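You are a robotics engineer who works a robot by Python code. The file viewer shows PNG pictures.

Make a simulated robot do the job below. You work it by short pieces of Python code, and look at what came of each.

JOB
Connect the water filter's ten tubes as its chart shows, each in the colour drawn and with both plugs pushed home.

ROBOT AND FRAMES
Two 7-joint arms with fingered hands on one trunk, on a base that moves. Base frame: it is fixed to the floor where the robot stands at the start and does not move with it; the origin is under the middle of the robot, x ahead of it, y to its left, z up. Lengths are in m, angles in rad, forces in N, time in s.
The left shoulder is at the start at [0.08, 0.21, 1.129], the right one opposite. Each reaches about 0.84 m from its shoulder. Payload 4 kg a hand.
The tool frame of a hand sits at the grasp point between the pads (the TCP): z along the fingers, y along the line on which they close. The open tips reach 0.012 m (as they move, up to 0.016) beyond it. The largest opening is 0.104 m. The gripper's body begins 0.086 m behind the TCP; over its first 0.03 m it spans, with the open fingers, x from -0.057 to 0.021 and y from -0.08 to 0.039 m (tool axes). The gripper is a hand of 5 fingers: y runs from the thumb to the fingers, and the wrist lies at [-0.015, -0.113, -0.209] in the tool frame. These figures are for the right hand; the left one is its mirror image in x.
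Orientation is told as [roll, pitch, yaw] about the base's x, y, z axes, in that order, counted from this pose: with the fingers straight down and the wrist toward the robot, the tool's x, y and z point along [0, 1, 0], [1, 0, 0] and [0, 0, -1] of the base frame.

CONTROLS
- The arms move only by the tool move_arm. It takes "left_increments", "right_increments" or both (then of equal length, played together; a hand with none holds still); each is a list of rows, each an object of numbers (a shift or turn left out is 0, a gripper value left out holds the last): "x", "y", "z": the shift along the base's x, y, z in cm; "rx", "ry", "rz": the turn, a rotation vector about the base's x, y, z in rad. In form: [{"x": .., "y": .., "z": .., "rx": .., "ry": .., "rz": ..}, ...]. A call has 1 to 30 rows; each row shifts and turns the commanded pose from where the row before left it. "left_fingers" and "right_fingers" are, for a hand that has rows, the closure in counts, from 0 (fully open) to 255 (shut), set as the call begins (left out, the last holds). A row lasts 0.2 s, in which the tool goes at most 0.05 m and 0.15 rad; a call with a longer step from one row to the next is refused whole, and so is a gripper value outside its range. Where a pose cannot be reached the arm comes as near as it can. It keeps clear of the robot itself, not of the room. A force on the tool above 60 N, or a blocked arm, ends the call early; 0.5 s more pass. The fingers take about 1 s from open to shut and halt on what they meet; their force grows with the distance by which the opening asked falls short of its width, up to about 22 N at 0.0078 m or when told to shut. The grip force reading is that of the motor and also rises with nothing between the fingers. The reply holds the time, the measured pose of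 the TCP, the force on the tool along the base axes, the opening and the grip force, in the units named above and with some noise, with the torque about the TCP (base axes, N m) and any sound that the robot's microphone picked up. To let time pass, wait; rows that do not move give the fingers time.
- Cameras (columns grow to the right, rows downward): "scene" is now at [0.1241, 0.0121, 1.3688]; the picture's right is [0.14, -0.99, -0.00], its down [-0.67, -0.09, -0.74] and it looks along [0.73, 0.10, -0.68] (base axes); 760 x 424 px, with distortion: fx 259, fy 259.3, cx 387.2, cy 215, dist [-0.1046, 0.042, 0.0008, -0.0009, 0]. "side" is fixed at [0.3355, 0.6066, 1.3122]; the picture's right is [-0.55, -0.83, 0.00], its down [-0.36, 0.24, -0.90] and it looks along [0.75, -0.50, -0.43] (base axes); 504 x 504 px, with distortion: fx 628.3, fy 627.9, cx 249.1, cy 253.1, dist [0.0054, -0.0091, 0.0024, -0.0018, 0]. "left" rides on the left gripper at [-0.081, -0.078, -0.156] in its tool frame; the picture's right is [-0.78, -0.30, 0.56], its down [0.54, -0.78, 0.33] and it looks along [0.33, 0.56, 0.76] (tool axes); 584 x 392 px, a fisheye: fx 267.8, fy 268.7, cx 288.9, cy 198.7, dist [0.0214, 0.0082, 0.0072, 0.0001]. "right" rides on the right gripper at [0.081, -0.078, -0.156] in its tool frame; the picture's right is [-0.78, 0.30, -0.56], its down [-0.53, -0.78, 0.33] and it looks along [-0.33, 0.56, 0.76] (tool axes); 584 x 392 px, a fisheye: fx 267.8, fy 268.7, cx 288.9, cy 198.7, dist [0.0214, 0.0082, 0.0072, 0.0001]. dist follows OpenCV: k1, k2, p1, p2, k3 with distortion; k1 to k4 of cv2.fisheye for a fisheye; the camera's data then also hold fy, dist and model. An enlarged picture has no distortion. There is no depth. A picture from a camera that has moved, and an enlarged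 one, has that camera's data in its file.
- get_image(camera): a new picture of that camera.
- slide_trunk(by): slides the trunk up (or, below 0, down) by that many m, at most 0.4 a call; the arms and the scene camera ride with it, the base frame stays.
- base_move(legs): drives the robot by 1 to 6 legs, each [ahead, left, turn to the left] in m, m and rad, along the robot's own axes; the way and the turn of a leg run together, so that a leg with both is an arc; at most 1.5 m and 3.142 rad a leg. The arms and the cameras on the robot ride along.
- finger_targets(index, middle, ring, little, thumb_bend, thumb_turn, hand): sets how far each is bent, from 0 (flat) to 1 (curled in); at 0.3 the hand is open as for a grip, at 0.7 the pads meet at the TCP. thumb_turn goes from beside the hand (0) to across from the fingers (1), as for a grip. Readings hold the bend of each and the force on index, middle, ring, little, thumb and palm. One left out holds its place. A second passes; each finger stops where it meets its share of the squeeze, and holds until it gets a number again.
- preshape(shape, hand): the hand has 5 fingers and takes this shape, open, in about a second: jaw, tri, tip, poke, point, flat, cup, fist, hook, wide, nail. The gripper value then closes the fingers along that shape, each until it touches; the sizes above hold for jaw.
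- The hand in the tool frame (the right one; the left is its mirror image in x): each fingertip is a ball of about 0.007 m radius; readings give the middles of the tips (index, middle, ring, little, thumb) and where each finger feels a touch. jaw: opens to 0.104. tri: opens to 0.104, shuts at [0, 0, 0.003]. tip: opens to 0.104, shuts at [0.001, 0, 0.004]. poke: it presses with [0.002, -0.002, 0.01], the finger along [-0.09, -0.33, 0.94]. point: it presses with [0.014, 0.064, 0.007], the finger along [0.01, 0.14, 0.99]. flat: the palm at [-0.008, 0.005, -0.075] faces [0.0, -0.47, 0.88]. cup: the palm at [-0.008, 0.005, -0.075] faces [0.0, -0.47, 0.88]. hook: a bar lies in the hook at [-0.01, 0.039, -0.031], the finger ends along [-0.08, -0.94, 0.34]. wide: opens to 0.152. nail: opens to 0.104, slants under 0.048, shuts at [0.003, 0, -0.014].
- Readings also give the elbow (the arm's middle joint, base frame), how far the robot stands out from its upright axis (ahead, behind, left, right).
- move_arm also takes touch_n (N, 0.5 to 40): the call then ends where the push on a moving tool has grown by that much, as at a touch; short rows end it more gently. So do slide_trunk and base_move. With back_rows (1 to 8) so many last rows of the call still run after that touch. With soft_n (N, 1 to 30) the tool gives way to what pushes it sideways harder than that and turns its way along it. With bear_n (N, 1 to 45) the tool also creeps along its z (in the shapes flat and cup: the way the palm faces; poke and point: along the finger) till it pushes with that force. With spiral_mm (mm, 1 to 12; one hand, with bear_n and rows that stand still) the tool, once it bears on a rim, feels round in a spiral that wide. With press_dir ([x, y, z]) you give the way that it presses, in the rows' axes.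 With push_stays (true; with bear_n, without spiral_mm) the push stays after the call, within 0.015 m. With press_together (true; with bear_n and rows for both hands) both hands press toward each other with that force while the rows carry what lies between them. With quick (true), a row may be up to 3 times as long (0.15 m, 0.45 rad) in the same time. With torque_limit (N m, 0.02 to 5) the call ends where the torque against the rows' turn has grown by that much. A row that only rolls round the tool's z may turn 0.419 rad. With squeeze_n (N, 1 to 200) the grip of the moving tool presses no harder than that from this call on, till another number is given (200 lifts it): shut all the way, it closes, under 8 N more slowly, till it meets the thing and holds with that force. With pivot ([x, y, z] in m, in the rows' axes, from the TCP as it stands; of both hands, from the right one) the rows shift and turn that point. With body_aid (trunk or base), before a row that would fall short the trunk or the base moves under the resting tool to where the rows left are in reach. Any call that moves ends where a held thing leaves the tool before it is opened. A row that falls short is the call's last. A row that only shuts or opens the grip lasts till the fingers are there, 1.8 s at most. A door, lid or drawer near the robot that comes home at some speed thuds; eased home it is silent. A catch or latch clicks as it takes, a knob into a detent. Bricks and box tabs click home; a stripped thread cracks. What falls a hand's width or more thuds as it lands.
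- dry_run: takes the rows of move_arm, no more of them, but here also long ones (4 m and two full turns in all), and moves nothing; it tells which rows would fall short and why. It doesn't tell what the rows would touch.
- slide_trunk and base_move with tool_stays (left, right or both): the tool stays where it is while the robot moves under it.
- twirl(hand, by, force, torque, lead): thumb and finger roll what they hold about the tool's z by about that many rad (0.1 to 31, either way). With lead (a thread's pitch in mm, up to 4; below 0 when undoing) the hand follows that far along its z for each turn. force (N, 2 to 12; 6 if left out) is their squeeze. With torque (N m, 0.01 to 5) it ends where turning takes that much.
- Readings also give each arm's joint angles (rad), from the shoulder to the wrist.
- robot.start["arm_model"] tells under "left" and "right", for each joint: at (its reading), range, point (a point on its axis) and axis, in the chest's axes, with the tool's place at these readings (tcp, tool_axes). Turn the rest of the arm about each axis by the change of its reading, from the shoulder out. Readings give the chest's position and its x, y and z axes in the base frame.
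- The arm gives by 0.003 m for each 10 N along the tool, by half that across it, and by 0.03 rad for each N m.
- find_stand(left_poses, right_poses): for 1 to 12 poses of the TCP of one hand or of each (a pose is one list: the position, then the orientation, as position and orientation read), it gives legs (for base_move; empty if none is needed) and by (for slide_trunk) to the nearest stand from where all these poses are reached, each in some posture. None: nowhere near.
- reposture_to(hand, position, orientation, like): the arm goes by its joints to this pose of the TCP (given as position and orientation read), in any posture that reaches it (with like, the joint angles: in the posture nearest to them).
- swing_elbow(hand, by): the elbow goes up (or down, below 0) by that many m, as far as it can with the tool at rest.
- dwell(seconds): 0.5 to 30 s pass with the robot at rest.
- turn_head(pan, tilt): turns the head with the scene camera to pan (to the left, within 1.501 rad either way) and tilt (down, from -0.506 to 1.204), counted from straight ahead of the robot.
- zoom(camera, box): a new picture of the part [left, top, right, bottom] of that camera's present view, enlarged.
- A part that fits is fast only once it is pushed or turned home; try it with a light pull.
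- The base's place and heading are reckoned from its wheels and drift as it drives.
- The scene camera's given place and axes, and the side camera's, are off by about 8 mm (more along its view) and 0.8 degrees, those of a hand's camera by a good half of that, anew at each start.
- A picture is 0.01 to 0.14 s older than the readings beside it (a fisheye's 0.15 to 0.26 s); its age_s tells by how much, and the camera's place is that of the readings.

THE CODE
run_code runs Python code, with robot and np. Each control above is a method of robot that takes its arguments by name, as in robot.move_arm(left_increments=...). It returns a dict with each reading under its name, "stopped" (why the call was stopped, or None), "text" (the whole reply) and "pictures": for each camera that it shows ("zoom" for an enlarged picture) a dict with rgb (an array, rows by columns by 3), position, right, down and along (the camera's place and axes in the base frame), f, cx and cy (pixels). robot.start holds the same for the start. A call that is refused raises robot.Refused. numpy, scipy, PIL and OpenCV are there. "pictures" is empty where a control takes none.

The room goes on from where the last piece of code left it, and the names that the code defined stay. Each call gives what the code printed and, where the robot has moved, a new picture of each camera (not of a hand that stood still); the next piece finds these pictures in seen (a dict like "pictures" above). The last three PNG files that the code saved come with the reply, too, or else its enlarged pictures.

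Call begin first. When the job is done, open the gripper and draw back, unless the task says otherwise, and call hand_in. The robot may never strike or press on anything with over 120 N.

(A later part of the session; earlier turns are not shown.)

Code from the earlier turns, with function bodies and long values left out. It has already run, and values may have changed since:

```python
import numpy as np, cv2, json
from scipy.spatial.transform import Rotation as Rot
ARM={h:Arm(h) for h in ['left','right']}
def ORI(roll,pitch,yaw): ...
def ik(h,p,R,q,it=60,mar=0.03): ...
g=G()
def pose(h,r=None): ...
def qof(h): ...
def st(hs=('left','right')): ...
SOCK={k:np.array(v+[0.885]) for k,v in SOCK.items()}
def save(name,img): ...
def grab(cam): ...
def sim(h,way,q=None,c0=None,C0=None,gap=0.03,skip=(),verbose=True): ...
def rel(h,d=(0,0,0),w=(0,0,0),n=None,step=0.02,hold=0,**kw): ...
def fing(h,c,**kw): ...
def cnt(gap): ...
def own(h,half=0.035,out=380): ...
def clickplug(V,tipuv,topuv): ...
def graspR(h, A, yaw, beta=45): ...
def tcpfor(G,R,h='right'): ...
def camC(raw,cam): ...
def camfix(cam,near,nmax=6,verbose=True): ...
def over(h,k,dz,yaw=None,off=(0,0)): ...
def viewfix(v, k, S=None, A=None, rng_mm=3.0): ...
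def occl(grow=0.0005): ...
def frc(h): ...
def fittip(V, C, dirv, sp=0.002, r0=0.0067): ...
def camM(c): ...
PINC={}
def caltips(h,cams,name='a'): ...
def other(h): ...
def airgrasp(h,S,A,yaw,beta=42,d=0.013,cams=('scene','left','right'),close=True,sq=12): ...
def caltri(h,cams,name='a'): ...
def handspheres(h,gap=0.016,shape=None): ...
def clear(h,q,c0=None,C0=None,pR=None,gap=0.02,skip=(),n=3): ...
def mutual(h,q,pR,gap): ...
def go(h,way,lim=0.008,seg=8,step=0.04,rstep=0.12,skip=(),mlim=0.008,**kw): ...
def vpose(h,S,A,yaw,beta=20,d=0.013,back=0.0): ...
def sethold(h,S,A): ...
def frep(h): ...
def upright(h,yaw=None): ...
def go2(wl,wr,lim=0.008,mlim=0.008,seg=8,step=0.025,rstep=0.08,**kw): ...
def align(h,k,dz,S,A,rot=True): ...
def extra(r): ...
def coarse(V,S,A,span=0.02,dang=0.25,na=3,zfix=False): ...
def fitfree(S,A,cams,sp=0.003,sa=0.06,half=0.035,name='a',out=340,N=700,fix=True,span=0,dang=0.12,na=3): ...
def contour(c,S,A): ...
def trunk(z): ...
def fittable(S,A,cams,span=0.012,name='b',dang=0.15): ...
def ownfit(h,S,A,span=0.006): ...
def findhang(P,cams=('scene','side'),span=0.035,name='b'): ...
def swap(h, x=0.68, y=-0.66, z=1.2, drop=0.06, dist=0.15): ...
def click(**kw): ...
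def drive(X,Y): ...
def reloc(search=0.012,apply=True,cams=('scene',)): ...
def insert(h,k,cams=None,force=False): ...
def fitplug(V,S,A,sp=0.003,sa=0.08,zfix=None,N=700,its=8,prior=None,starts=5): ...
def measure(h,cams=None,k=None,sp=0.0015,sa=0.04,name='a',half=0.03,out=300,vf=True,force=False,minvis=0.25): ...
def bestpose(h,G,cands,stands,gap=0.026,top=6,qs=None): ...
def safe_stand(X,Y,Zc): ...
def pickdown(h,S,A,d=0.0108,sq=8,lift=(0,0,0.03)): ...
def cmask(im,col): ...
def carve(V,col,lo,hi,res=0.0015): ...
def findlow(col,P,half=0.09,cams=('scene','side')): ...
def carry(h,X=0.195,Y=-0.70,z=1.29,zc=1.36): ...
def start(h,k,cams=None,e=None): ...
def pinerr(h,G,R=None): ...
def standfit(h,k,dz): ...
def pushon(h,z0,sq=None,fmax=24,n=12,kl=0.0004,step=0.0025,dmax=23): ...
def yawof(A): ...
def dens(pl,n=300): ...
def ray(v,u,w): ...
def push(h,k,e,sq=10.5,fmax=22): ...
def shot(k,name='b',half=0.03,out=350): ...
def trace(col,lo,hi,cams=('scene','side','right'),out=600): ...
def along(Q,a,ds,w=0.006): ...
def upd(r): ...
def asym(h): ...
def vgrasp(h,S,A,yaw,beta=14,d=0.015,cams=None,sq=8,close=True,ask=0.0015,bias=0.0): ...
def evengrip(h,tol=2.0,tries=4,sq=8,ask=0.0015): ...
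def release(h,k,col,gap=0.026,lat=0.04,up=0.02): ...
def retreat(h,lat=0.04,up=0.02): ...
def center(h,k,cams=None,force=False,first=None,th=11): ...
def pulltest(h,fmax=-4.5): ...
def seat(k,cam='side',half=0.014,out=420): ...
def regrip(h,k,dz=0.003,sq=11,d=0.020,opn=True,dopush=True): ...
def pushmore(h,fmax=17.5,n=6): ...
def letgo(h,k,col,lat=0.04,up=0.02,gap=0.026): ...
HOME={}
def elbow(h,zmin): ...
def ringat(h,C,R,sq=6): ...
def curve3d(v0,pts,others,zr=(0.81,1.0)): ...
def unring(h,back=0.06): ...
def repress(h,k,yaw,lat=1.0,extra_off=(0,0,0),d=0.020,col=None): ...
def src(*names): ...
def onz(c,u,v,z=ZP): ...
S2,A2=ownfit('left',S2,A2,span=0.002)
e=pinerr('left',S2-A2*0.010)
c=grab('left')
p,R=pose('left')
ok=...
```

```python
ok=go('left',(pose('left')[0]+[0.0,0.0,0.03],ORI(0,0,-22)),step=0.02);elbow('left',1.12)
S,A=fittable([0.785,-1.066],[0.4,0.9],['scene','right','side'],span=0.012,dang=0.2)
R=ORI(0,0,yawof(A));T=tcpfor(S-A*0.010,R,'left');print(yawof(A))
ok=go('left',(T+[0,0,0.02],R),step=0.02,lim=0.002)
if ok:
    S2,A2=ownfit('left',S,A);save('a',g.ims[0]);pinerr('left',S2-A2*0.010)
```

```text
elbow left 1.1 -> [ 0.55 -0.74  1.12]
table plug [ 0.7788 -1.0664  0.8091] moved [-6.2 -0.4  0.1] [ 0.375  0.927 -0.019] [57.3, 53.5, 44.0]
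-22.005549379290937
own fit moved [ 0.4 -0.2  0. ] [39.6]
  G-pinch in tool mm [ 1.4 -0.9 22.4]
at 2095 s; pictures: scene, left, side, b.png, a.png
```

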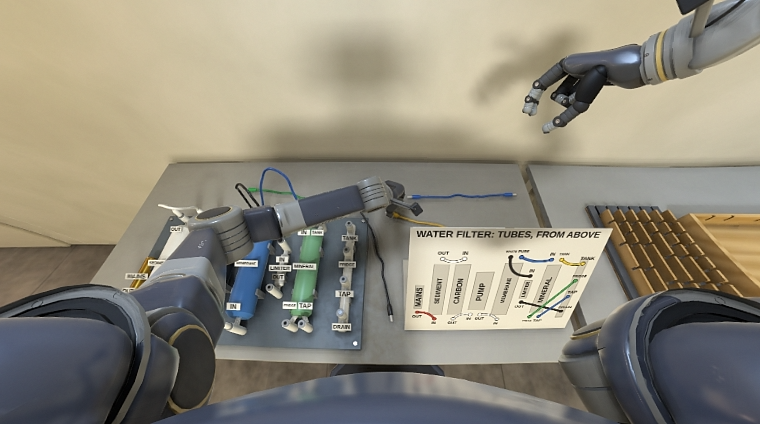

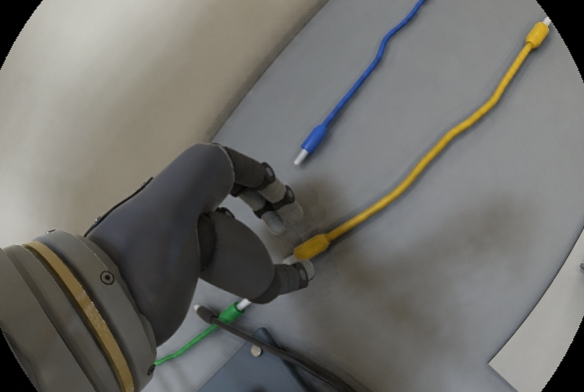

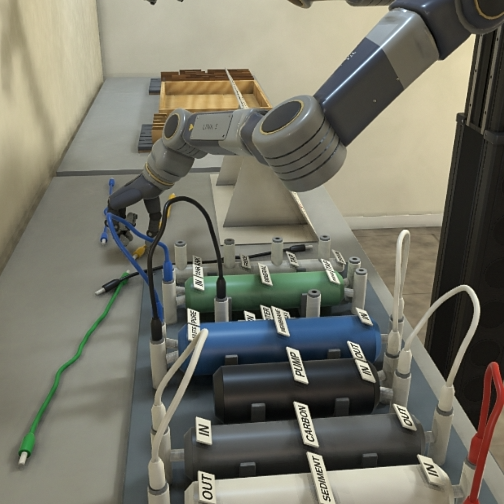

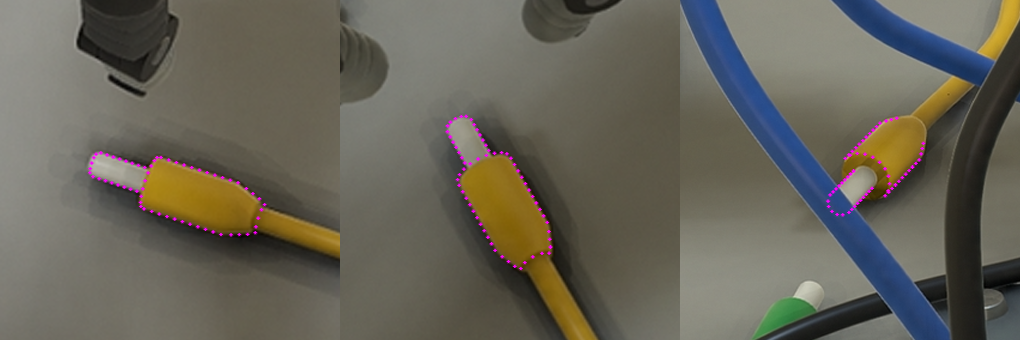

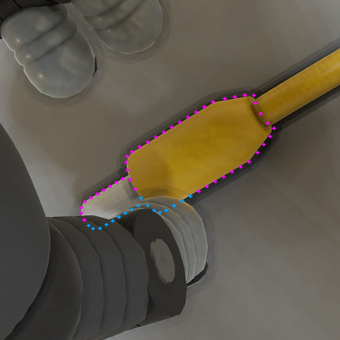

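```python
def evalins(h,k,yaw,sd,qs=None):
    sg=1 if h=='right' else -1
    a=np.array([-sg*0.17,-0.06,0.98]);a/=np.linalg.norm(a);R=ORI(0,0,yaw);A_=R@a;d=np.array([0,0,-1.]);w=np.cross(A_,d);s=np.linalg.norm(w)
    R=Rot.from_rotvec(w/s*np.arctan2(s,d@A_)).as_matrix()@R;p=SOCK[k]-R@np.array([0,-0.002,0.016]);out=[]
    for q0 in qs or [[0.9,0.85,-1.59,1.76,0.84,-0.99,0.43],[0.5,1.4,-1.5,1.6,1.1,-1.1,0.6]]:
        q,ok=ik(h,p-sd,R,q0,mar=0.08)
        cl=[c for c in clear(h,q,np.array(sd),np.eye(3),(p,R),0.01,skip=(k,),n=30) if c[2] in('chart','fin')][:1]
        out.append((ok,cl,(sd+ARM[h].fk(q)[2][3]).round(2),q.round(1)))
    print(h,k,yaw,sd,*out,sep='\n   ')
for sd in ([0.2,-0.80,1.32],[0.2,-0.90,1.32],[0.2,-0.9,1.38]):
    for yaw in (15,28): evalins('right','TANK',yaw,np.array(sd))
```

```text
right
   TANK
   15
   [ 0.2  -0.8   1.32]
   (True, [(0.008, 'arm', 'chart')], array([ 0.34, -1.2 ,  1.1 ]), array([ 1.2,  0.7, -1.7,  1.6,  0.6, -0.8,  0.4]))
   (True, [(0.007, 'arm', 'chart')], array([ 0.38, -1.24,  1.16]), array([ 1.1,  1. , -1.9,  1.6,  0.7, -0.6,  0.7]))
right
   TANK
   28
   [ 0.2  -0.8   1.32]
   (True, [(-0.01, 'arm', 'chart')], array([ 0.36, -1.22,  1.12]), array([ 1.1,  0.8, -1.7,  1.5,  1. , -0.7,  0. ]))
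   (True, [(-0.006, 'arm', 'chart')], array([ 0.4 , -1.25,  1.18]), array([ 1. ,  1.1, -1.9,  1.5,  1.1, -0.5,  0.2]))
right
   TANK
   15
   [ 0.2  -0.9   1.32]
   (True, [(-0.001, 'arm', 'chart')], array([ 0.39, -1.26,  1.09]), array([ 0.8,  0.7, -1.6,  1.6,  0.4, -0.9,  0.7]))
   (True, [(-0.001, 'arm', 'chart')], array([ 0.44, -1.29,  1.15]), array([ 0.8,  0.9, -1.8,  1.6,  0.4, -0.8,  1. ]))
right
   TANK
   28
   [ 0.2  -0.9   1.32]
   (True, [(-0.017, 'arm', 'chart')], array([ 0.41, -1.27,  1.1 ]), array([ 0.8,  0.8, -1.6,  1.5,  0.7, -0.8,  0.4]))
   (True, [(-0.011, 'arm', 'chart')], array([ 0.45, -1.3 ,  1.16]), array([ 0.8,  1. , -1.8,  1.5,  0.7, -0.6,  0.6]))
right
   TANK
   15
   [ 0.2  -0.9   1.38]
   (True, [(0.005, 'arm', 'chart')], array([ 0.37, -1.24,  1.13]), array([ 0.8,  0.6, -1.6,  1.4,  0.3, -0.7,  0.7]))
   (True, [(0.004, 'arm', 'chart')], array([ 0.43, -1.27,  1.18]), array([ 0.7,  0.8, -1.9,  1.4,  0.3, -0.6,  1. ]))
right
   TANK
   28
   [ 0.2  -0.9   1.38]
   (True, [(-0.01, 'arm', 'chart')], array([ 0.4 , -1.26,  1.15]), array([ 0.8,  0.7, -1.7,  1.4,  0.7, -0.6,  0.3]))
   (True, [(-0.005, 'arm', 'chart')], array([ 0.44, -1.28,  1.2 ]), array([ 0.7,  0.9, -1.9,  1.4,  0.7, -0.5,  0.7]))
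at 2095 s; pictures: none, as the robot has not moved
```

```python
def inspose(h,k,yaw,dz=0.0):
    sg=1 if h=='right' else -1
    a=np.array([-sg*0.17,-0.06,0.98]);a/=np.linalg.norm(a);R=ORI(0,0,yaw);A_=R@a;d=np.array([0,0,-1.]);w=np.cross(A_,d);s=np.linalg.norm(w)
    R=Rot.from_rotvec(w/s*np.arctan2(s,d@A_)).as_matrix()@R;return SOCK[k]+[0,0,dz]-R@np.array([0,-0.002,0.016]),R
def scan(h,k,yaws,stands,qs=([0.9,0.85,-1.59,1.76,0.84,-0.99,0.43],[0.5,1.4,-1.9,1.6,1.1,-1.1,0.9])):
    for yaw in yaws:
        row=[]
        for sd in stands:
            sd=np.array(sd);best=None
            for q0 in qs:
                m=1;allok=True;q=q0
                for dz in (0,0.04):
                    p,R=inspose(h,k,yaw,dz);q,ok=ik(h,p-sd,R,q,mar=0.08);allok&=ok
                    m=min([m]+[c[0] for c in clear(h,q,sd,np.eye(3),(p,R),0.01,skip=(k,),n=30) if c[2] in('chart','fin')])
                row.append('%6.3f%s'%(m,' ' if allok else '!'))
            row.append('|')
        print(h[0],k,'%4d'%yaw,''.join(row))
for k,X in (('TANK',0.2),('FRIDGE',0.15),('TAP',0.08),('DRAIN',0.03)):
    stands=[[X,Y,1.34] for Y in (-0.66,-0.76,-0.86,-0.96)]
    print(k,stands);scan('right',k,(-30,-15,0,15,28),stands)
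```

```text
TANK [[0.2, -0.66, 1.34], [0.2, -0.76, 1.34], [0.2, -0.86, 1.34], [0.2, -0.96, 1.34]]
r TANK  -30  0.102  0.101 | 0.105  0.075 | 0.077  0.052 | 0.051  0.043 |
r TANK  -15  0.065  0.078 | 0.070  0.060 | 0.059  0.043 | 0.038  0.031 |
r TANK    0  0.029  0.046 | 0.035  0.038 | 0.034  0.026 | 0.017  0.016 |
r TANK   15  0.001  0.020 | 0.008  0.015 | 0.004  0.006 |-0.003  0.001 |
r TANK   28 -0.009 -0.004 |-0.005  0.009 |-0.013 -0.001 |-0.016 -0.004 |
FRIDGE [[0.15, -0.66, 1.34], [0.15, -0.76, 1.34], [0.15, -0.86, 1.34], [0.15, -0.96, 1.34]]
r FRIDGE  -30  0.085  0.085 | 0.085  0.085 | 0.085  0.085 | 0.085  0.080 |
r FRIDGE  -15  0.082  0.082 | 0.082  0.082 | 0.082  0.082 | 0.082  0.077 |
r FRIDGE    0  0.063  0.068 | 0.063  0.071 | 0.066  0.071 | 0.070  0.065 |
r FRIDGE   15  0.032  0.031 | 0.029  0.036 | 0.030  0.043 | 0.034  0.043 |
r FRIDGE   28  0.006  0.019 | 0.000  0.005 |-0.000  0.012 | 0.005  0.019 |
TAP [[0.08, -0.66, 1.34], [0.08, -0.76, 1.34], [0.08, -0.86, 1.34], [0.08, -0.96, 1.34]]
r TAP  -30  0.081  0.081 | 0.081  0.081 | 0.081  0.081 | 0.081  0.081 |
r TAP  -15  0.077  0.077 | 0.077  0.077 | 0.077  0.077 | 0.077  0.077 |
r TAP    0  0.077  0.077 | 0.077  0.077 | 0.077  0.077 | 0.077  0.077 |
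r TAP   15  0.071  0.071 | 0.071  0.071 | 0.071  0.071 | 0.071  0.071 |
r TAP   28  0.061  0.061 | 0.061  0.061 | 0.061  0.061 | 0.061  0.061 |
DRAIN [[0.03, -0.66, 1.34], [0.03, -0.76, 1.34], [0.03, -0.86, 1.34], [0.03, -0.96, 1.34]]
r DRAIN  -30  0.094  0.094 | 0.094  0.094 | 0.094  0.094 | 0.094  0.094 |
r DRAIN  -15  0.088  0.088 | 0.088  0.088 | 0.088  0.088 | 0.088  0.088 |
r DRAIN    0  0.089  0.089 | 0.089  0.089 | 0.089  0.089 | 0.089  0.089 |
r DRAIN   15  0.089  0.089 | 0.089  0.089 | 0.089  0.089 | 0.089  0.089 |
r DRAIN   28  0.092  0.092 | 0.092  0.092 | 0.092  0.092 | 0.092  0.092 |
at 2095 s; pictures: none, as the robot has not moved
```

```python
ok=pickdown('left',S2,A2,d=0.0100);print(ok)
f=g.r['left_finger forces']
if ok and min(f[:2])>2:
    rel('left',[0,0.02,0.10],n=5);trunk(1.36)
    ok=go('left',[([0.77,-1.02,1.20],ORI(0,0,-12)),([0.73,-1.0,1.33],ORI(0,0,0))],step=0.025);frep('left')
    upd(robot.dwell(seconds=1.5));st('left');st('right')
    save('b',own('left',0.035,340)['rgb'])
```

```text
own fit moved [0. 0. 0.] [38.2]
  G-pinch in tool mm [ 1.4 -0.9 22.4]
STOP stopped in row 7 (left hand): the force on the tool changed by as much as was asked; the commanded pose now lies on the row's line, as far along as the tool got
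  touch [ 0.7783 -1.0759  0.8128] [0.0, 0.0, 0.1, 0.0, 0.0, 0.1]
  pinch z 0.8101
  gap 0.011 grip 7.5 [3.5, 3.3, 6.7] [[-0.0092, 0.0119, 0.0039], [0.0098, 0.011, 0.0036], [-0.0005, -0.0119, 0.0023]] [0.66, 0.67, 0.99, 1.0, 0.66, 1.0]
  gap 0.011 grip 8.0 [3.5, 3.2, 6.7] [[-0.0092, 0.0119, 0.0039], [0.0098, 0.011, 0.0036], [-0.0005, -0.0119, 0.0023]] [0.66, 0.67, 1.0, 1.0, 0.66, 1.0]
True
  gap 0.0115 grip 7.6 [2.8, 3.5, 6.5] [[-0.0092, 0.0104, 0.0044], [0.0099, 0.0119, 0.0033], [0.0001, -0.0119, 0.0018]] [0.67, 0.68, 1.0, 1.0, 0.65, 1.0]
L [ 0.7277 -0.9994  1.3293] [ 0.1 -0.1  0.2] F [-0.1 -0.2 -0.1] gap 0.0115 grip 8.0 q [ 0.44  1.8  -1.1   1.68  1.23 -1.79  1.16] elb [ 0.58 -0.71  1.42]
R [ 0.7063 -1.3223  1.3234] [25.2 -0.  15. ] F [-0.4  0.2 -0.3] gap 0.0363 grip 0.1 q [ 1.24  1.54 -0.98  1.63  1.84 -1.45  0.33] elb [ 0.4  -1.56  1.34]
at 2112 s; pictures: scene, right, left, side, a.png, b.png
```

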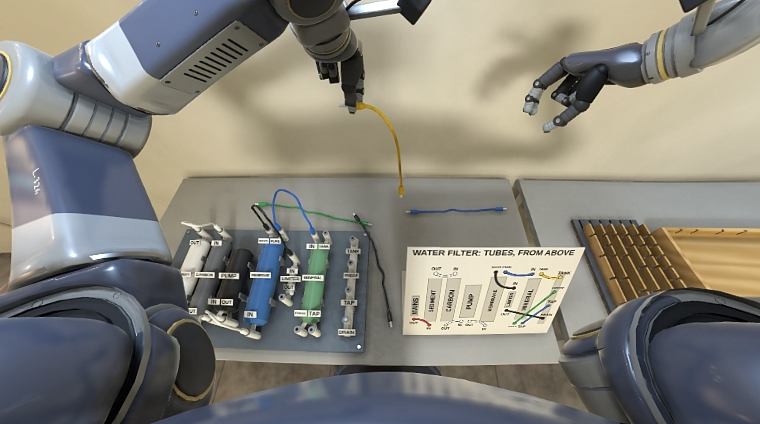

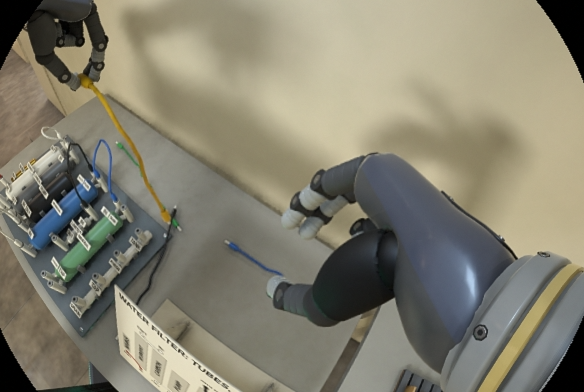

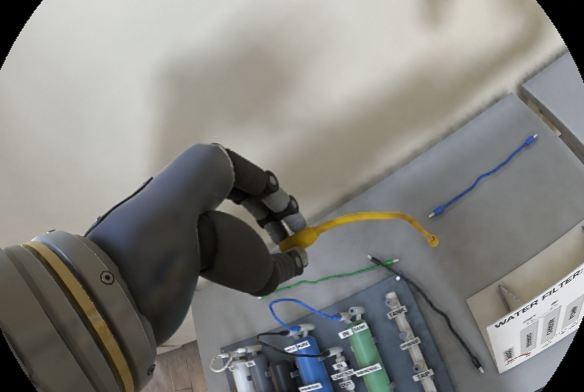

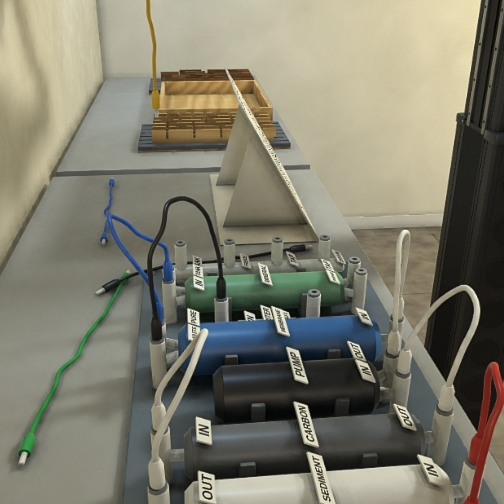

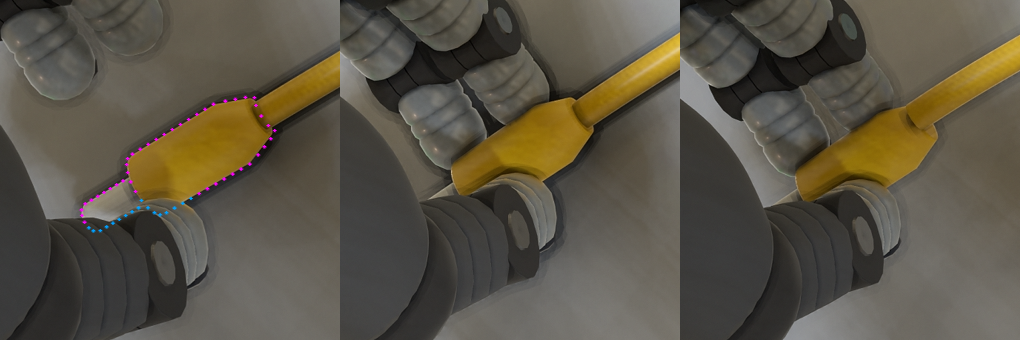

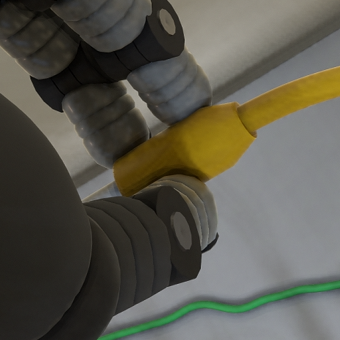

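```python
P0=click(scene=(401,192),side=(156,101),right=(166,217));pl0=pose('left')[0]
print(safe_stand(0.2,-0.82,1.36))
drive(0.2,-0.82);frep('left');reloc(0.02)
d=np.array([0.695,-0.935,1.035])-(P0+pose('left')[0]-pl0);print(d)
ok=go('left',(pose('left')[0]+d,None),step=0.015);frep('left')
if ok: ok=go('right',([0.68,-1.05,1.16],ORI(16,0,-5)),step=0.03)
upd(robot.dwell(seconds=1.5))
S,A=findhang([0.695,-0.935,1.025],span=0.02)
sim('right',[vpose('right',S,A,-5,16,0.015,0.04),vpose('right',S,A,-5,16,0.015),inspose('right','TANK',-10,0.04),inspose('right','TANK',-10,0.0)],skip=('TANK',))
```

```text
click [ 0.7267 -1.0928  1.0819] [0.0028, 0.0016, 0.0018]
True
robot [ 0.2035 -0.8235  0.    ] 0.09
  gap 0.0096 grip 7.7 [2.7, 3.0, 5.8] [[-0.0092, 0.0104, 0.0044], [0.0075, 0.0108, 0.0041], [0.0005, -0.0129, 0.0027]] [0.67, 0.67, 1.0, 1.0, 0.66, 1.0]
reloc n 6 shift mm [-0.8 -0.3] deg -0.04 res 0.13
[ 0.0065 -0.0815 -0.0459]
  gap 0.0099 grip 7.9 [3.2, 3.0, 6.1] [[-0.0092, 0.0104, 0.0044], [0.0087, 0.0107, 0.0032], [0.0005, -0.0129, 0.0027]] [0.67, 0.68, 1.0, 1.0, 0.66, 1.0]
free [ 0.6967 -0.9246  1.0236] moved [ 1.7 10.4 -1.4] axis [-0.006  0.011 -1.   ] [36.4, 47.9] t 2121.4
r [ 0.697 -0.966  1.041] ok [ 1.03  1.06 -1.7   1.87  0.61 -1.05  1.17] elb [ 0.4  -1.27  1.22] [('hand-chart', 0.103), ('tips-chart', 0.114), ('arm-chart', 0.121)]
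r [ 0.7   -0.927  1.041] ok [ 0.88  1.03 -1.67  1.85  0.55 -1.11  1.26] elb [ 0.43 -1.25  1.21] [('hand-chart', 0.117), ('arm-chart', 0.121), ('tips-plug', 0.145)]
r [ 0.698 -0.954  0.941] ok [ 0.93  0.84 -1.88  1.69  0.15 -1.04  1.4 ] elb [ 0.4  -1.23  1.17] [('tips-cart', 0.055), ('arm-chart', 0.063), ('tips-sock', 0.067)]
r [ 0.698 -0.954  0.901] ok [ 0.94  0.78 -1.93  1.58  0.07 -0.94  1.44] elb [ 0.39 -1.22  1.15] [('tips-cart', 0.015), ('hand-cart', 0.03), ('hand-sock', 0.038)]
at 2121 s; pictures: scene, right, left, side, b.png
```

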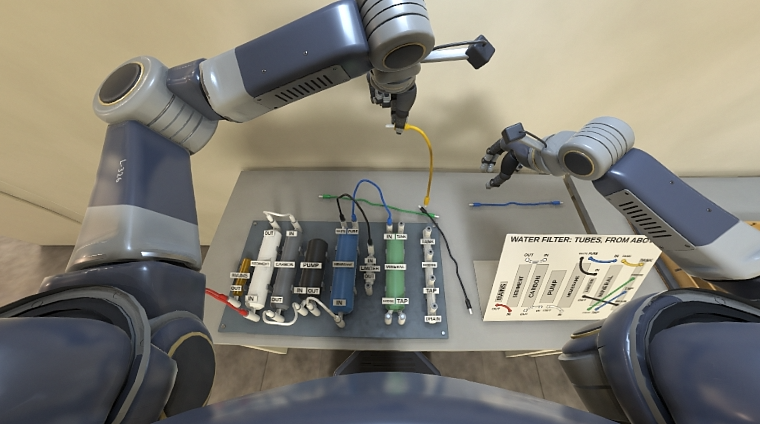

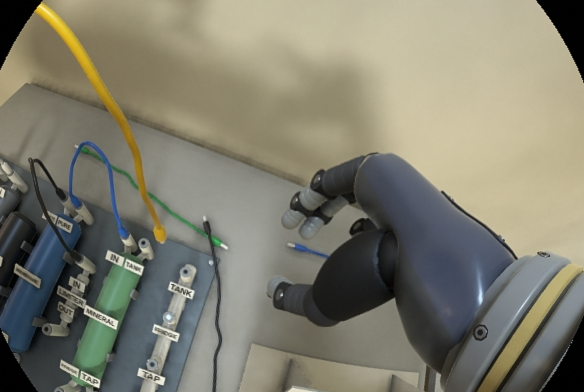

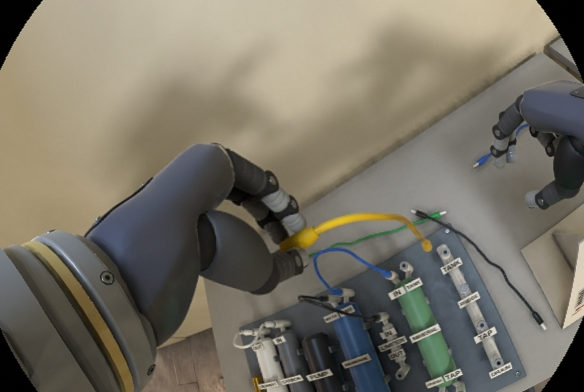

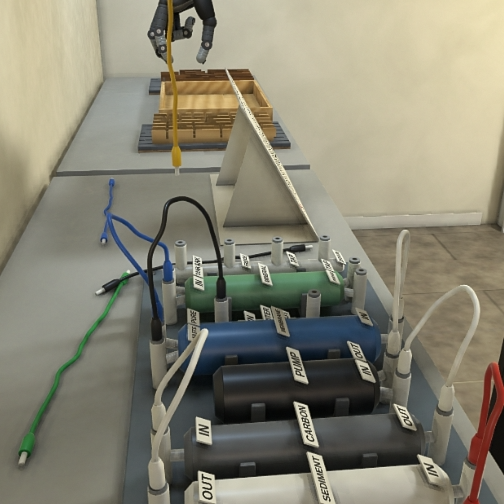

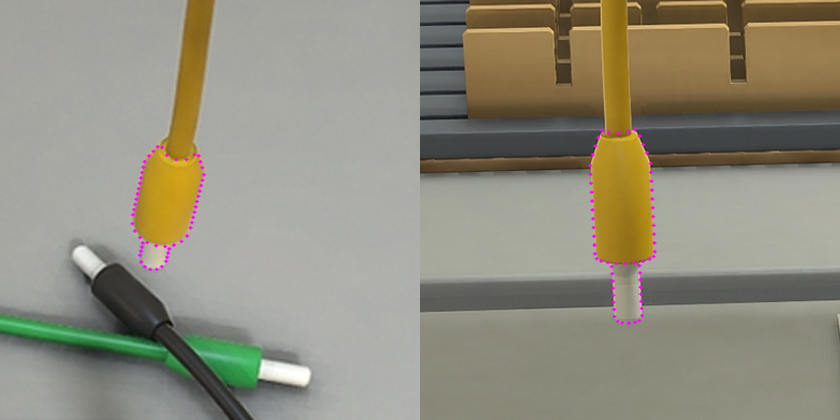

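```python
ok=vgrasp('right',S,A,-5,beta=16,d=0.016);print(ok);frep('left')
if ok:
    rel('left',[0.0,0.015,-0.035],n=4);trunk(1.32)
    ok=go2(([0.71,-0.825,1.135],ORI(0,0,0)),over('right','TANK',0.025,-10),step=0.012,lim=0.004)
    frep('left');frep('right');print(ok)
    if ok: ok=go('left',([0.71,-0.825,1.11],None))
```

```text
free [ 0.6967 -0.9245  1.0236] moved [0.1 0.1 0. ] axis [-0.005  0.007 -1.   ] [34.5, 28.5, 47.3] t 2122.7
free [ 0.6967 -0.9246  1.0235] moved [-0.  -0.1 -0.1] axis [-0.004  0.02  -1.   ] [16.2, 22.5, 48.3] t 2123.9
  G-pinch in tool mm [1.3 0.4 0.4]
  gap 0.0029 grip 5.7 [4.2, 2.2, 6.1] [[0.009, 0.0027, 0.0035], [-0.0091, 0.0068, 0.0032], [-0.0014, -0.015, 0.0026]] [0.69, 0.7, 1.0, 1.0, 0.64, 1.0]
  asym -0.4
right tilt [2.5 3.6] inhand [-4.6 -4.5 18.9] [-0.22  0.04  0.97] {'scene': 17.6, 'right': 7.8, 'left': 3.4, 'side': 38.7} [ 0.6964 -0.9239  1.0071] 
True
  gap 0.0099 grip 7.8 [2.9, 3.4, 6.3] [[-0.0092, 0.0104, 0.0044], [0.0087, 0.0107, 0.0032], [0.0005, -0.0129, 0.0027]] [0.67, 0.68, 1.0, 1.0, 0.66, 1.0]
  gap 0.0099 grip 7.9 [3.1, 3.3, 6.1] [[-0.0092, 0.0104, 0.0044], [0.0087, 0.0107, 0.0032], [0.0005, -0.0129, 0.0027]] [0.67, 0.67, 1.0, 1.0, 0.66, 1.0]
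  gap 0.0033 grip 5.6 [4.9, 2.4, 6.3] [[0.0082, 0.0026, 0.004], [-0.0091, 0.0068, 0.0032], [0.0003, -0.0144, 0.003]] [0.68, 0.7, 1.0, 1.0, 0.64, 1.0]
True
at 2132 s; pictures: scene, right, left, side, a.png
```

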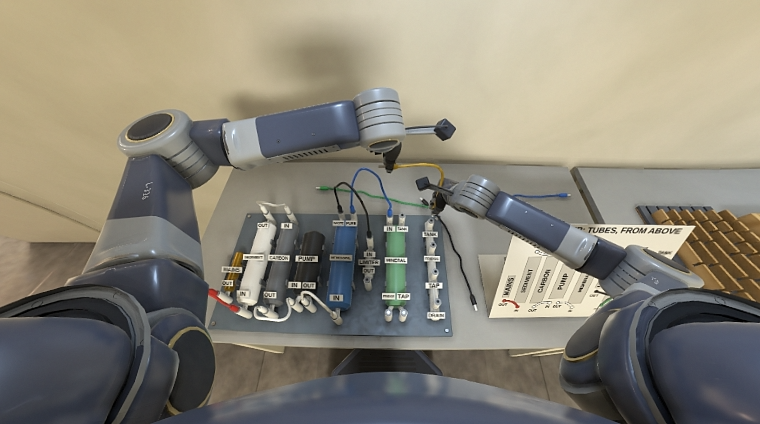

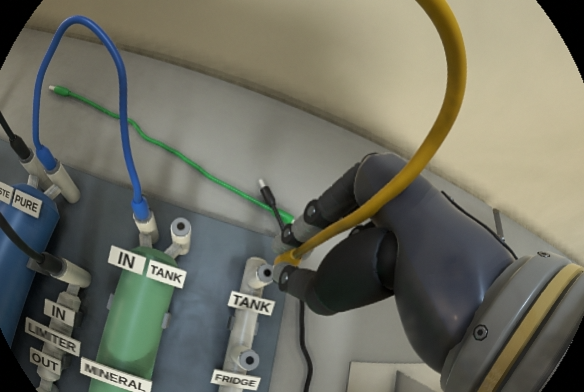

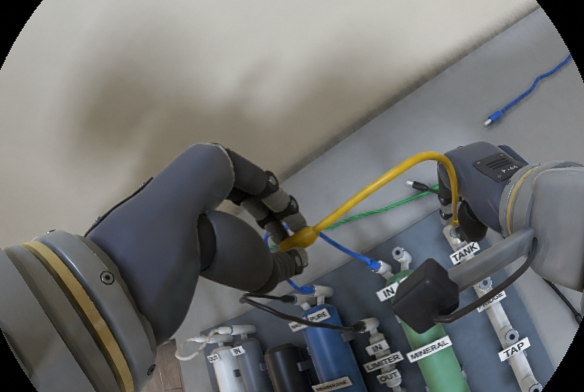

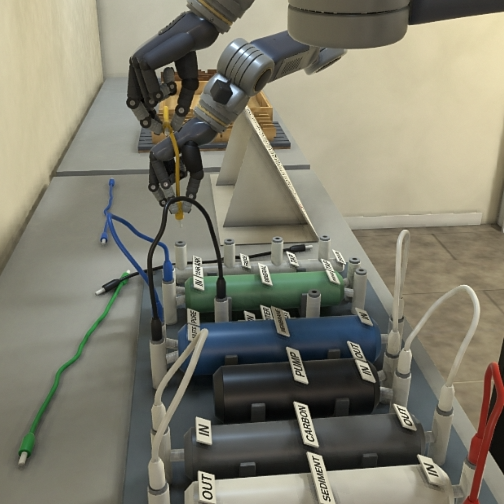

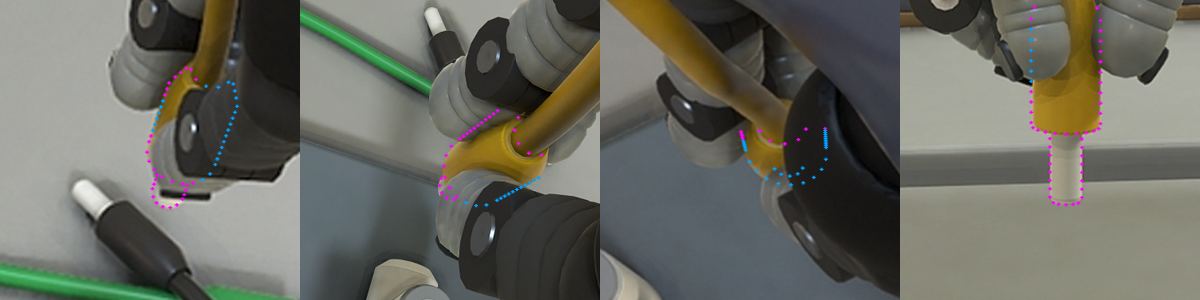

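```python
measure('right',k='TANK',sp=0.003,sa=0.08,name='b')
ok=go('right',over('right','TANK',0.009),step=0.01,lim=0.002)
e=center('right','TANK') if ok else None
print(e,clear('right',qof('right'),skip=('TANK',),n=4));frep('left')
```

```text
right tilt [-1.1 -0.5] inhand [-4.5 -5.6 17.5] [-0.23  0.02  0.97] {'scene': 15.6, 'right': 8.5, 'side': 29.6} ('tip-hole mm', array([-0.9,  0.3, 26.6])) 
right tilt [-0.2  1.6] inhand [-5.  -5.5 17.5] [-0.21  0.02  0.98] {'scene': 14.9, 'right': 10.5, 'left': 2.1, 'side': 29.0} ('tip-hole mm', array([-1.5,  1.4,  8.8]))  sc[0.  0.3] ri[-0.4  0.1] leNone si[0.1 0.3]
right tilt [-0.2 -1.7] inhand [-5.5 -5.7 17.4] [-0.24  0.02  0.97] {'scene': 11.2, 'right': 7.4, 'side': 30.4} ('tip-hole mm', array([ 1.2, -0.9,  3.1]))  sc[-0.2  0.3] ri[-0.3  0.1] si[0.1 0.3]
right tilt [-0.4  0.8] inhand [-5.4 -5.  18.6] [-0.22  0.01  0.97] {'scene': 16.8, 'right': 6.9, 'side': 33.0} ('tip-hole mm', array([-0.6,  0.5,  2. ]))  sc[-0.2  0.3] ri[-0.4  0. ] si[0.1 0.1]
[-0.0006  0.0005  0.002 ] [(0.037, 'arm', 'chart'), (0.038, 'tips', 'cart'), (0.055, 'hand', 'cart'), (0.06, 'tips', 'sock')]
  gap 0.0086 grip 8.7 [2.7, 3.8, 6.5] [[-0.0086, 0.0122, 0.004], [0.0078, 0.0102, 0.0039], [0.0002, -0.0126, 0.0033]] [0.66, 0.67, 1.0, 1.0, 0.67, 1.0]
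at 2134 s; pictures: scene, right, side, b.png, a.png
```

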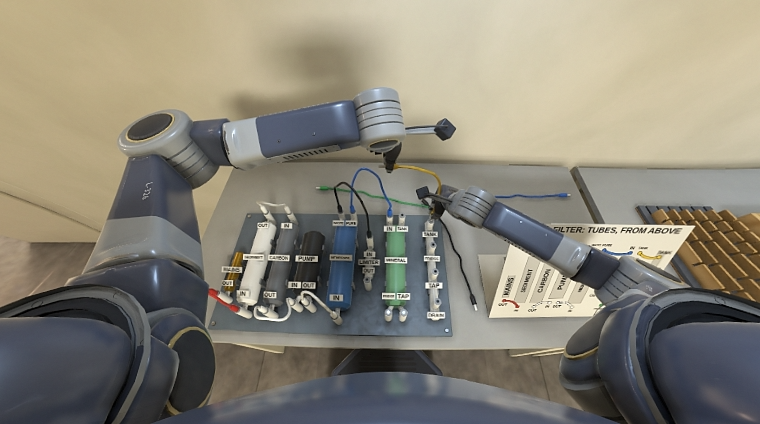

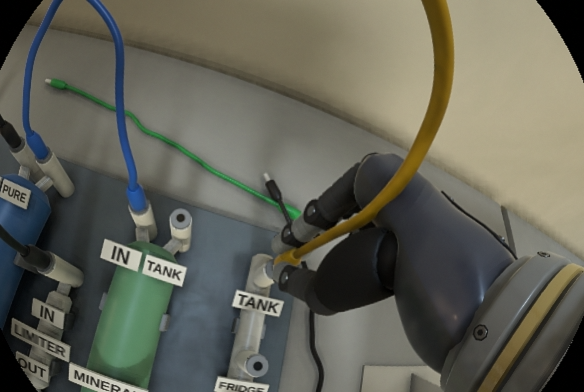

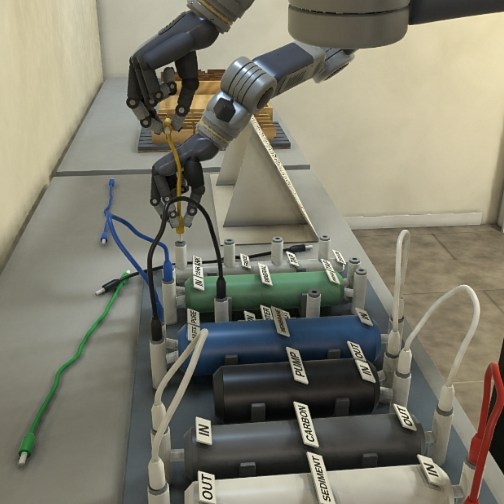

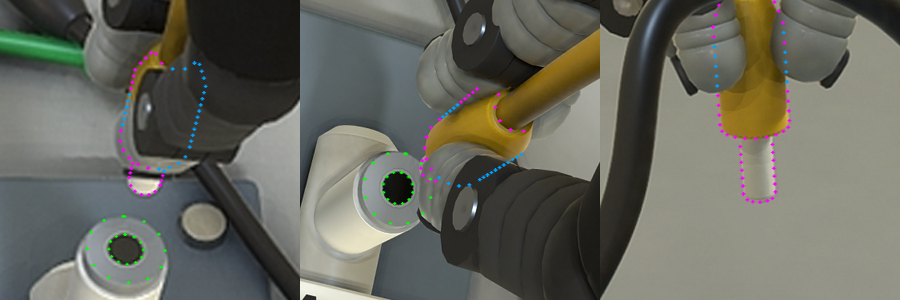

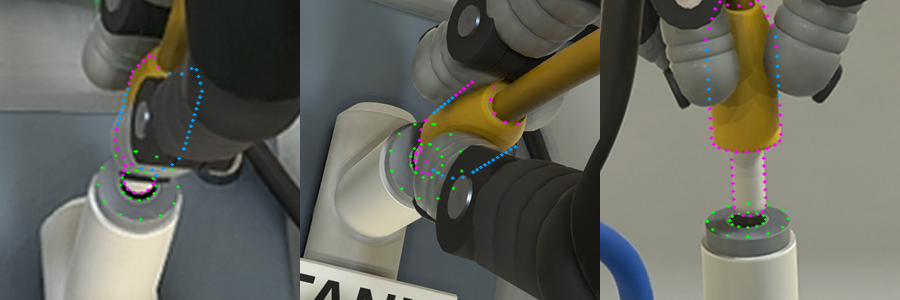

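```python
ok=push('right','TANK',e);print(ok)
if ok: pushmore('right',fmax=16.5,n=3)
shot('TANK');frep('left');print(clear('right',qof('right'),skip=('TANK',),n=4))
```

```text
in 6.8 [-1.   0.3  3.3]
  gap 0.0013 grip 10.4 [7.1, 5.8, 11.9] [[0.0081, 0.001, 0.0042], [-0.0086, 0.0052, 0.0045], [-0.0009, -0.0149, 0.0028]] [0.7, 0.7, 1.0, 1.0, 0.65, 1.0]
  >> heard: snap
  push 8.4:3.7(-1,-0) 10.5:3.7(-1,-0) 11.3:6.5(-0,0) 12.4:8.1(0,1) 13.5:11.2(-1,-0) 17.1:9.6(-0,1) SNAP [-0.4  1.   9.6]
  gap 0.0005 grip 10.2 [7.1, 8.1, 13.0] [[0.0082, 0.0016, 0.0043], [-0.0089, 0.0063, 0.0042], [-0.0009, -0.0149, 0.0028]] [0.7, 0.7, 1.0, 1.0, 0.65, 1.0]
True
  more 1.4:12.6 1.5:14.9 -2.0:14.5
  gap 0.0004 grip 10.7 [5.7, 8.5, 13.6] [[0.0073, 0.0003, 0.0029], [-0.0097, 0.0059, 0.004], [-0.0007, -0.0153, 0.002]] [0.71, 0.7, 1.0, 1.0, 0.65, 1.0]
  gap 0.0086 grip 7.8 [2.7, 3.8, 6.6] [[-0.0086, 0.0122, 0.004], [0.0078, 0.0102, 0.0039], [0.0002, -0.0126, 0.0033]] [0.66, 0.67, 1.0, 1.0, 0.67, 1.0]
[(0.016, 'tips', 'cart'), (0.026, 'arm', 'chart'), (0.031, 'hand', 'cart'), (0.046, 'hand', 'sock')]
at 2145 s; pictures: scene, right, side, b.png
```

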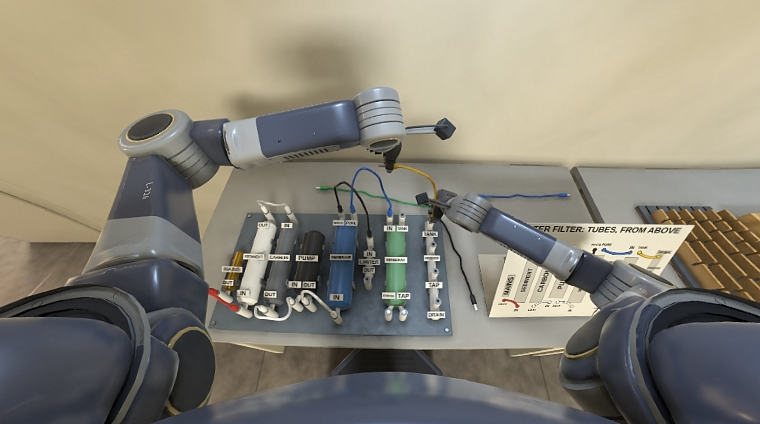

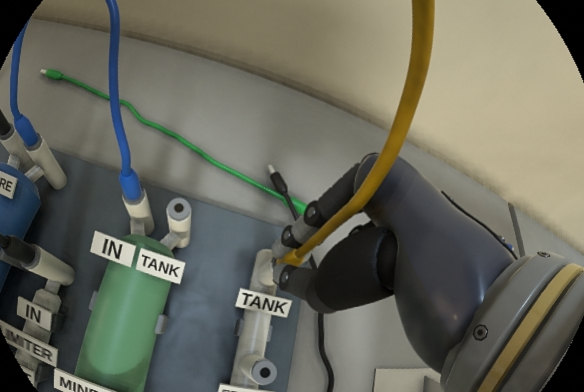

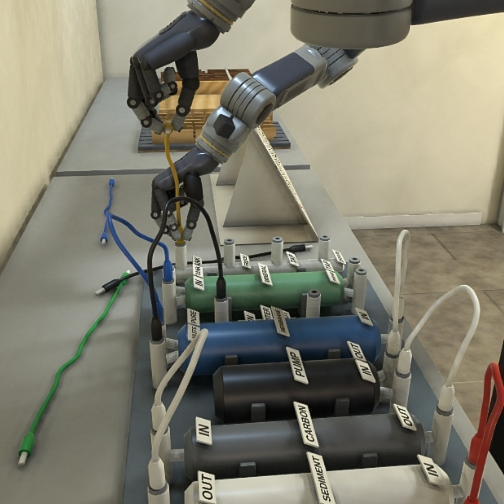

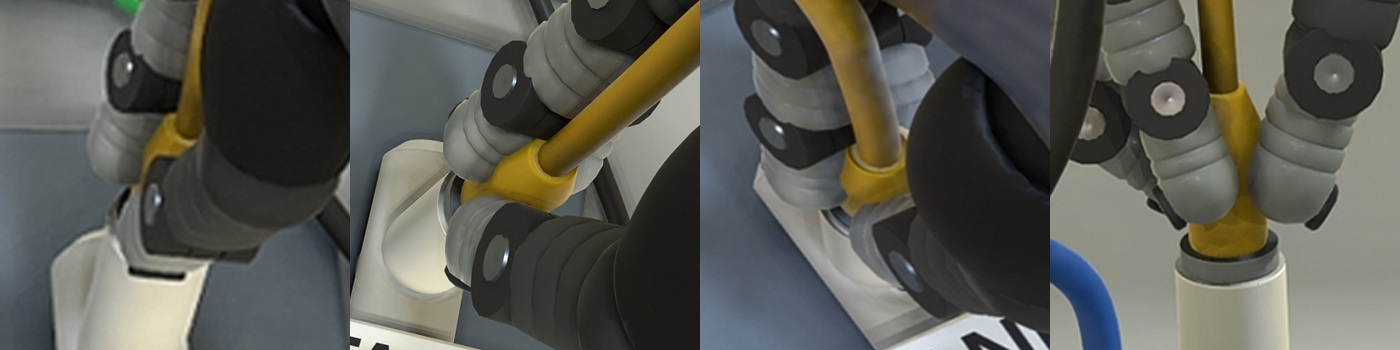

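```python
ok=letgo('right','TANK','yellow',lat=0.012,up=0.04);HOME['TANK']=1
if ok: ok=go('right',[(pose('right')[0]+[0,-0.03,0.08],None),([0.70,-1.02,1.10],ORI(40,0,0))],step=0.02,touch_n=4)
print(ok);frep('left')
Q=trace('yellow',[0.66,-1.0,0.89],[0.76,-0.80,1.15],cams=('scene','side','left'))
pts=along(Q,SOCK['TANK'],[0.08,0.12,0.15,0.17,0.19,0.21,0.23])
```

```text
True
  gap 0.011 grip 8.4 [2.5, 3.4, 6.0] [[-0.0099, 0.0122, 0.0023], [0.0077, 0.0117, 0.0029], [0.0002, -0.0126, 0.0033]] [0.67, 0.68, 1.0, 1.0, 0.66, 1.0]
0.12 [ 0.702 -0.945  1.004] [0.002 0.001 0.003] 23
0.15 [ 0.711 -0.938  1.034] [0.001 0.001 0.003] 19
0.17 [ 0.711 -0.929  1.053] [0.002 0.003 0.003] 35
0.19 [ 0.711 -0.913  1.071] [0.001 0.004 0.003] 50
0.21 [ 0.694 -0.903  1.089] [0.023 0.017 0.003] 51
0.23 [ 0.709 -0.869  1.099] [0.002 0.007 0.002] 64
at 2157 s; pictures: scene, right, side, c.png, b.png
```

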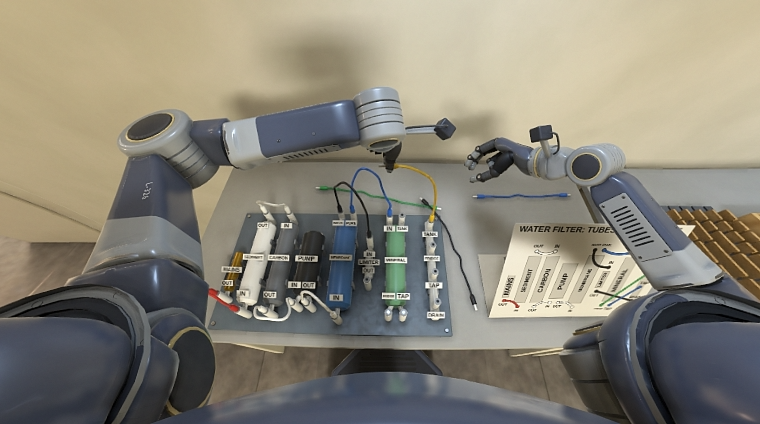

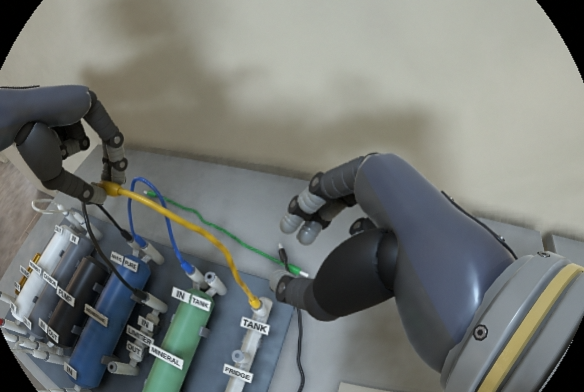

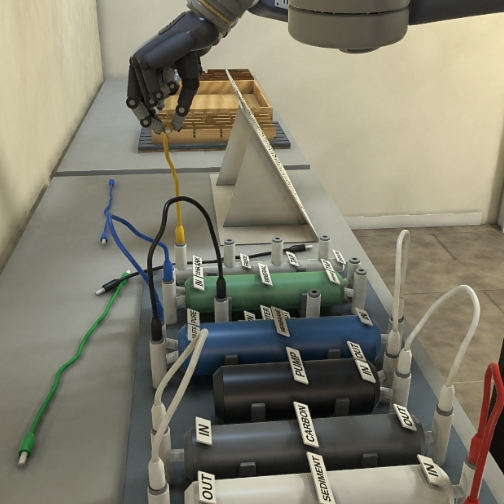

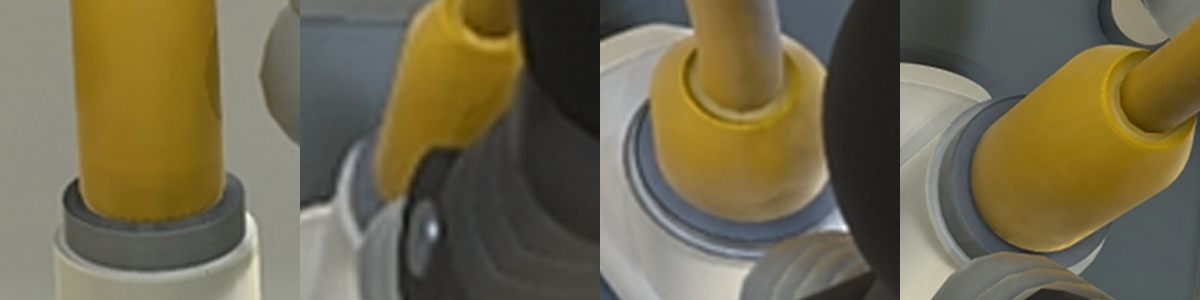

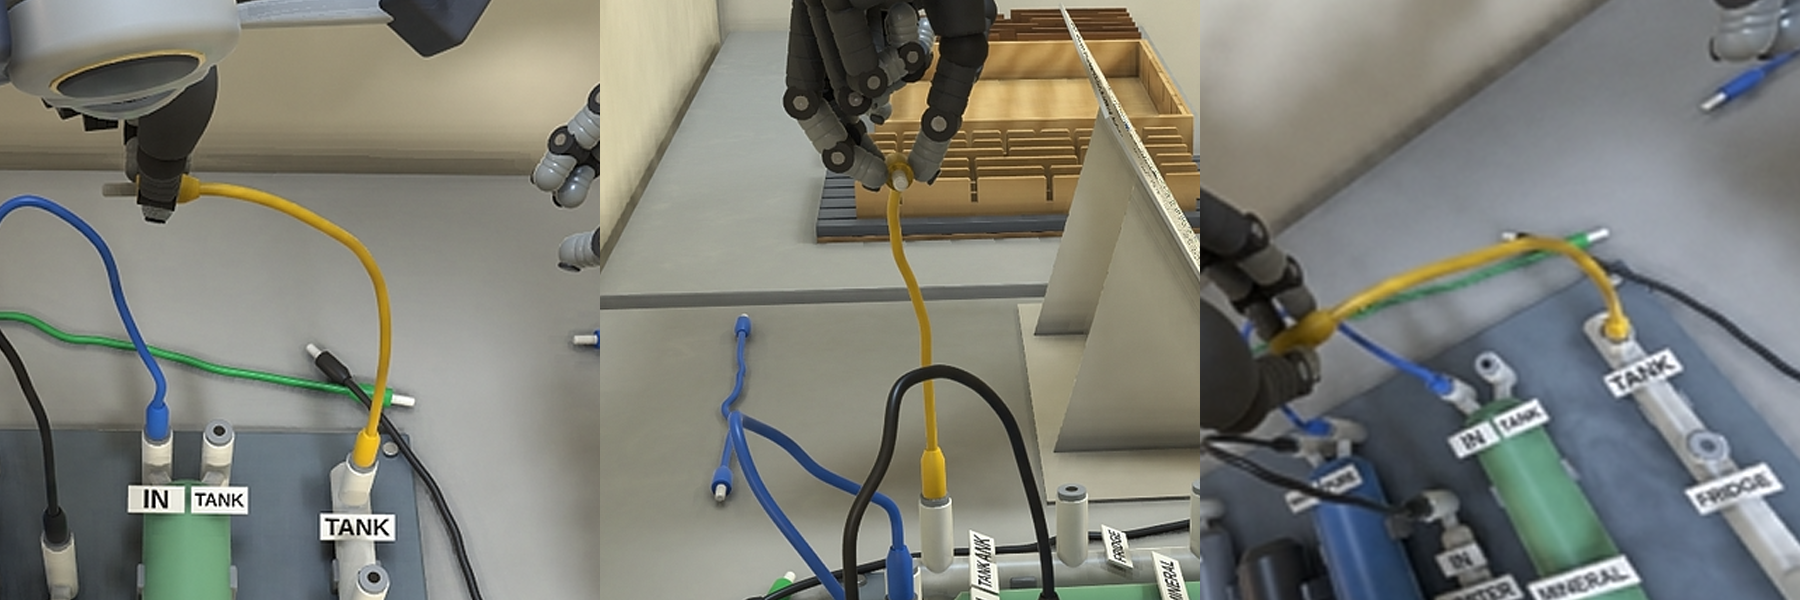

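```python
Cc=np.array([0.711,-0.934,1.044]);R=ORI(45,0,0)
sim('right',[(Cc-R[:,2]*0.04,R),(Cc+R[:,2]*0.02,R)])
ok=ringat('right',Cc,R);print(ok);frep('left')
```

```text
r [ 0.711 -0.962  1.072] ok [ 1.22  1.01 -1.51  1.79  1.31 -0.8   0.69] elb [ 0.35 -1.28  1.15] [('hand-chart', 0.079), ('arm-chart', 0.082), ('arm-fin', 0.123)]
r [ 0.711 -0.92   1.03 ] ok [ 1.15  0.91 -1.6   1.76  1.11 -0.71  0.78] elb [ 0.36 -1.26  1.13] [('arm-chart', 0.043), ('hand-chart', 0.055), ('arm-fin', 0.094)]
  gap 0.0 grip 6.3 [0.1, 0.1, 0.0] [[0.0093, 0.0034, 0.004], [-0.0087, 0.0033, 0.0037], [-0.0006, -0.0047, 0.0026]] [0.7, 0.71, 0.97, 0.98, 0.7, 1.0]
True
  gap 0.0102 grip 8.2 [3.0, 3.1, 6.1] [[-0.0094, 0.0118, 0.0036], [0.0077, 0.0117, 0.0029], [0.0002, -0.0126, 0.0033]] [0.66, 0.67, 1.0, 1.0, 0.66, 1.0]
at 2168 s; pictures: scene, right, side, a.png
```

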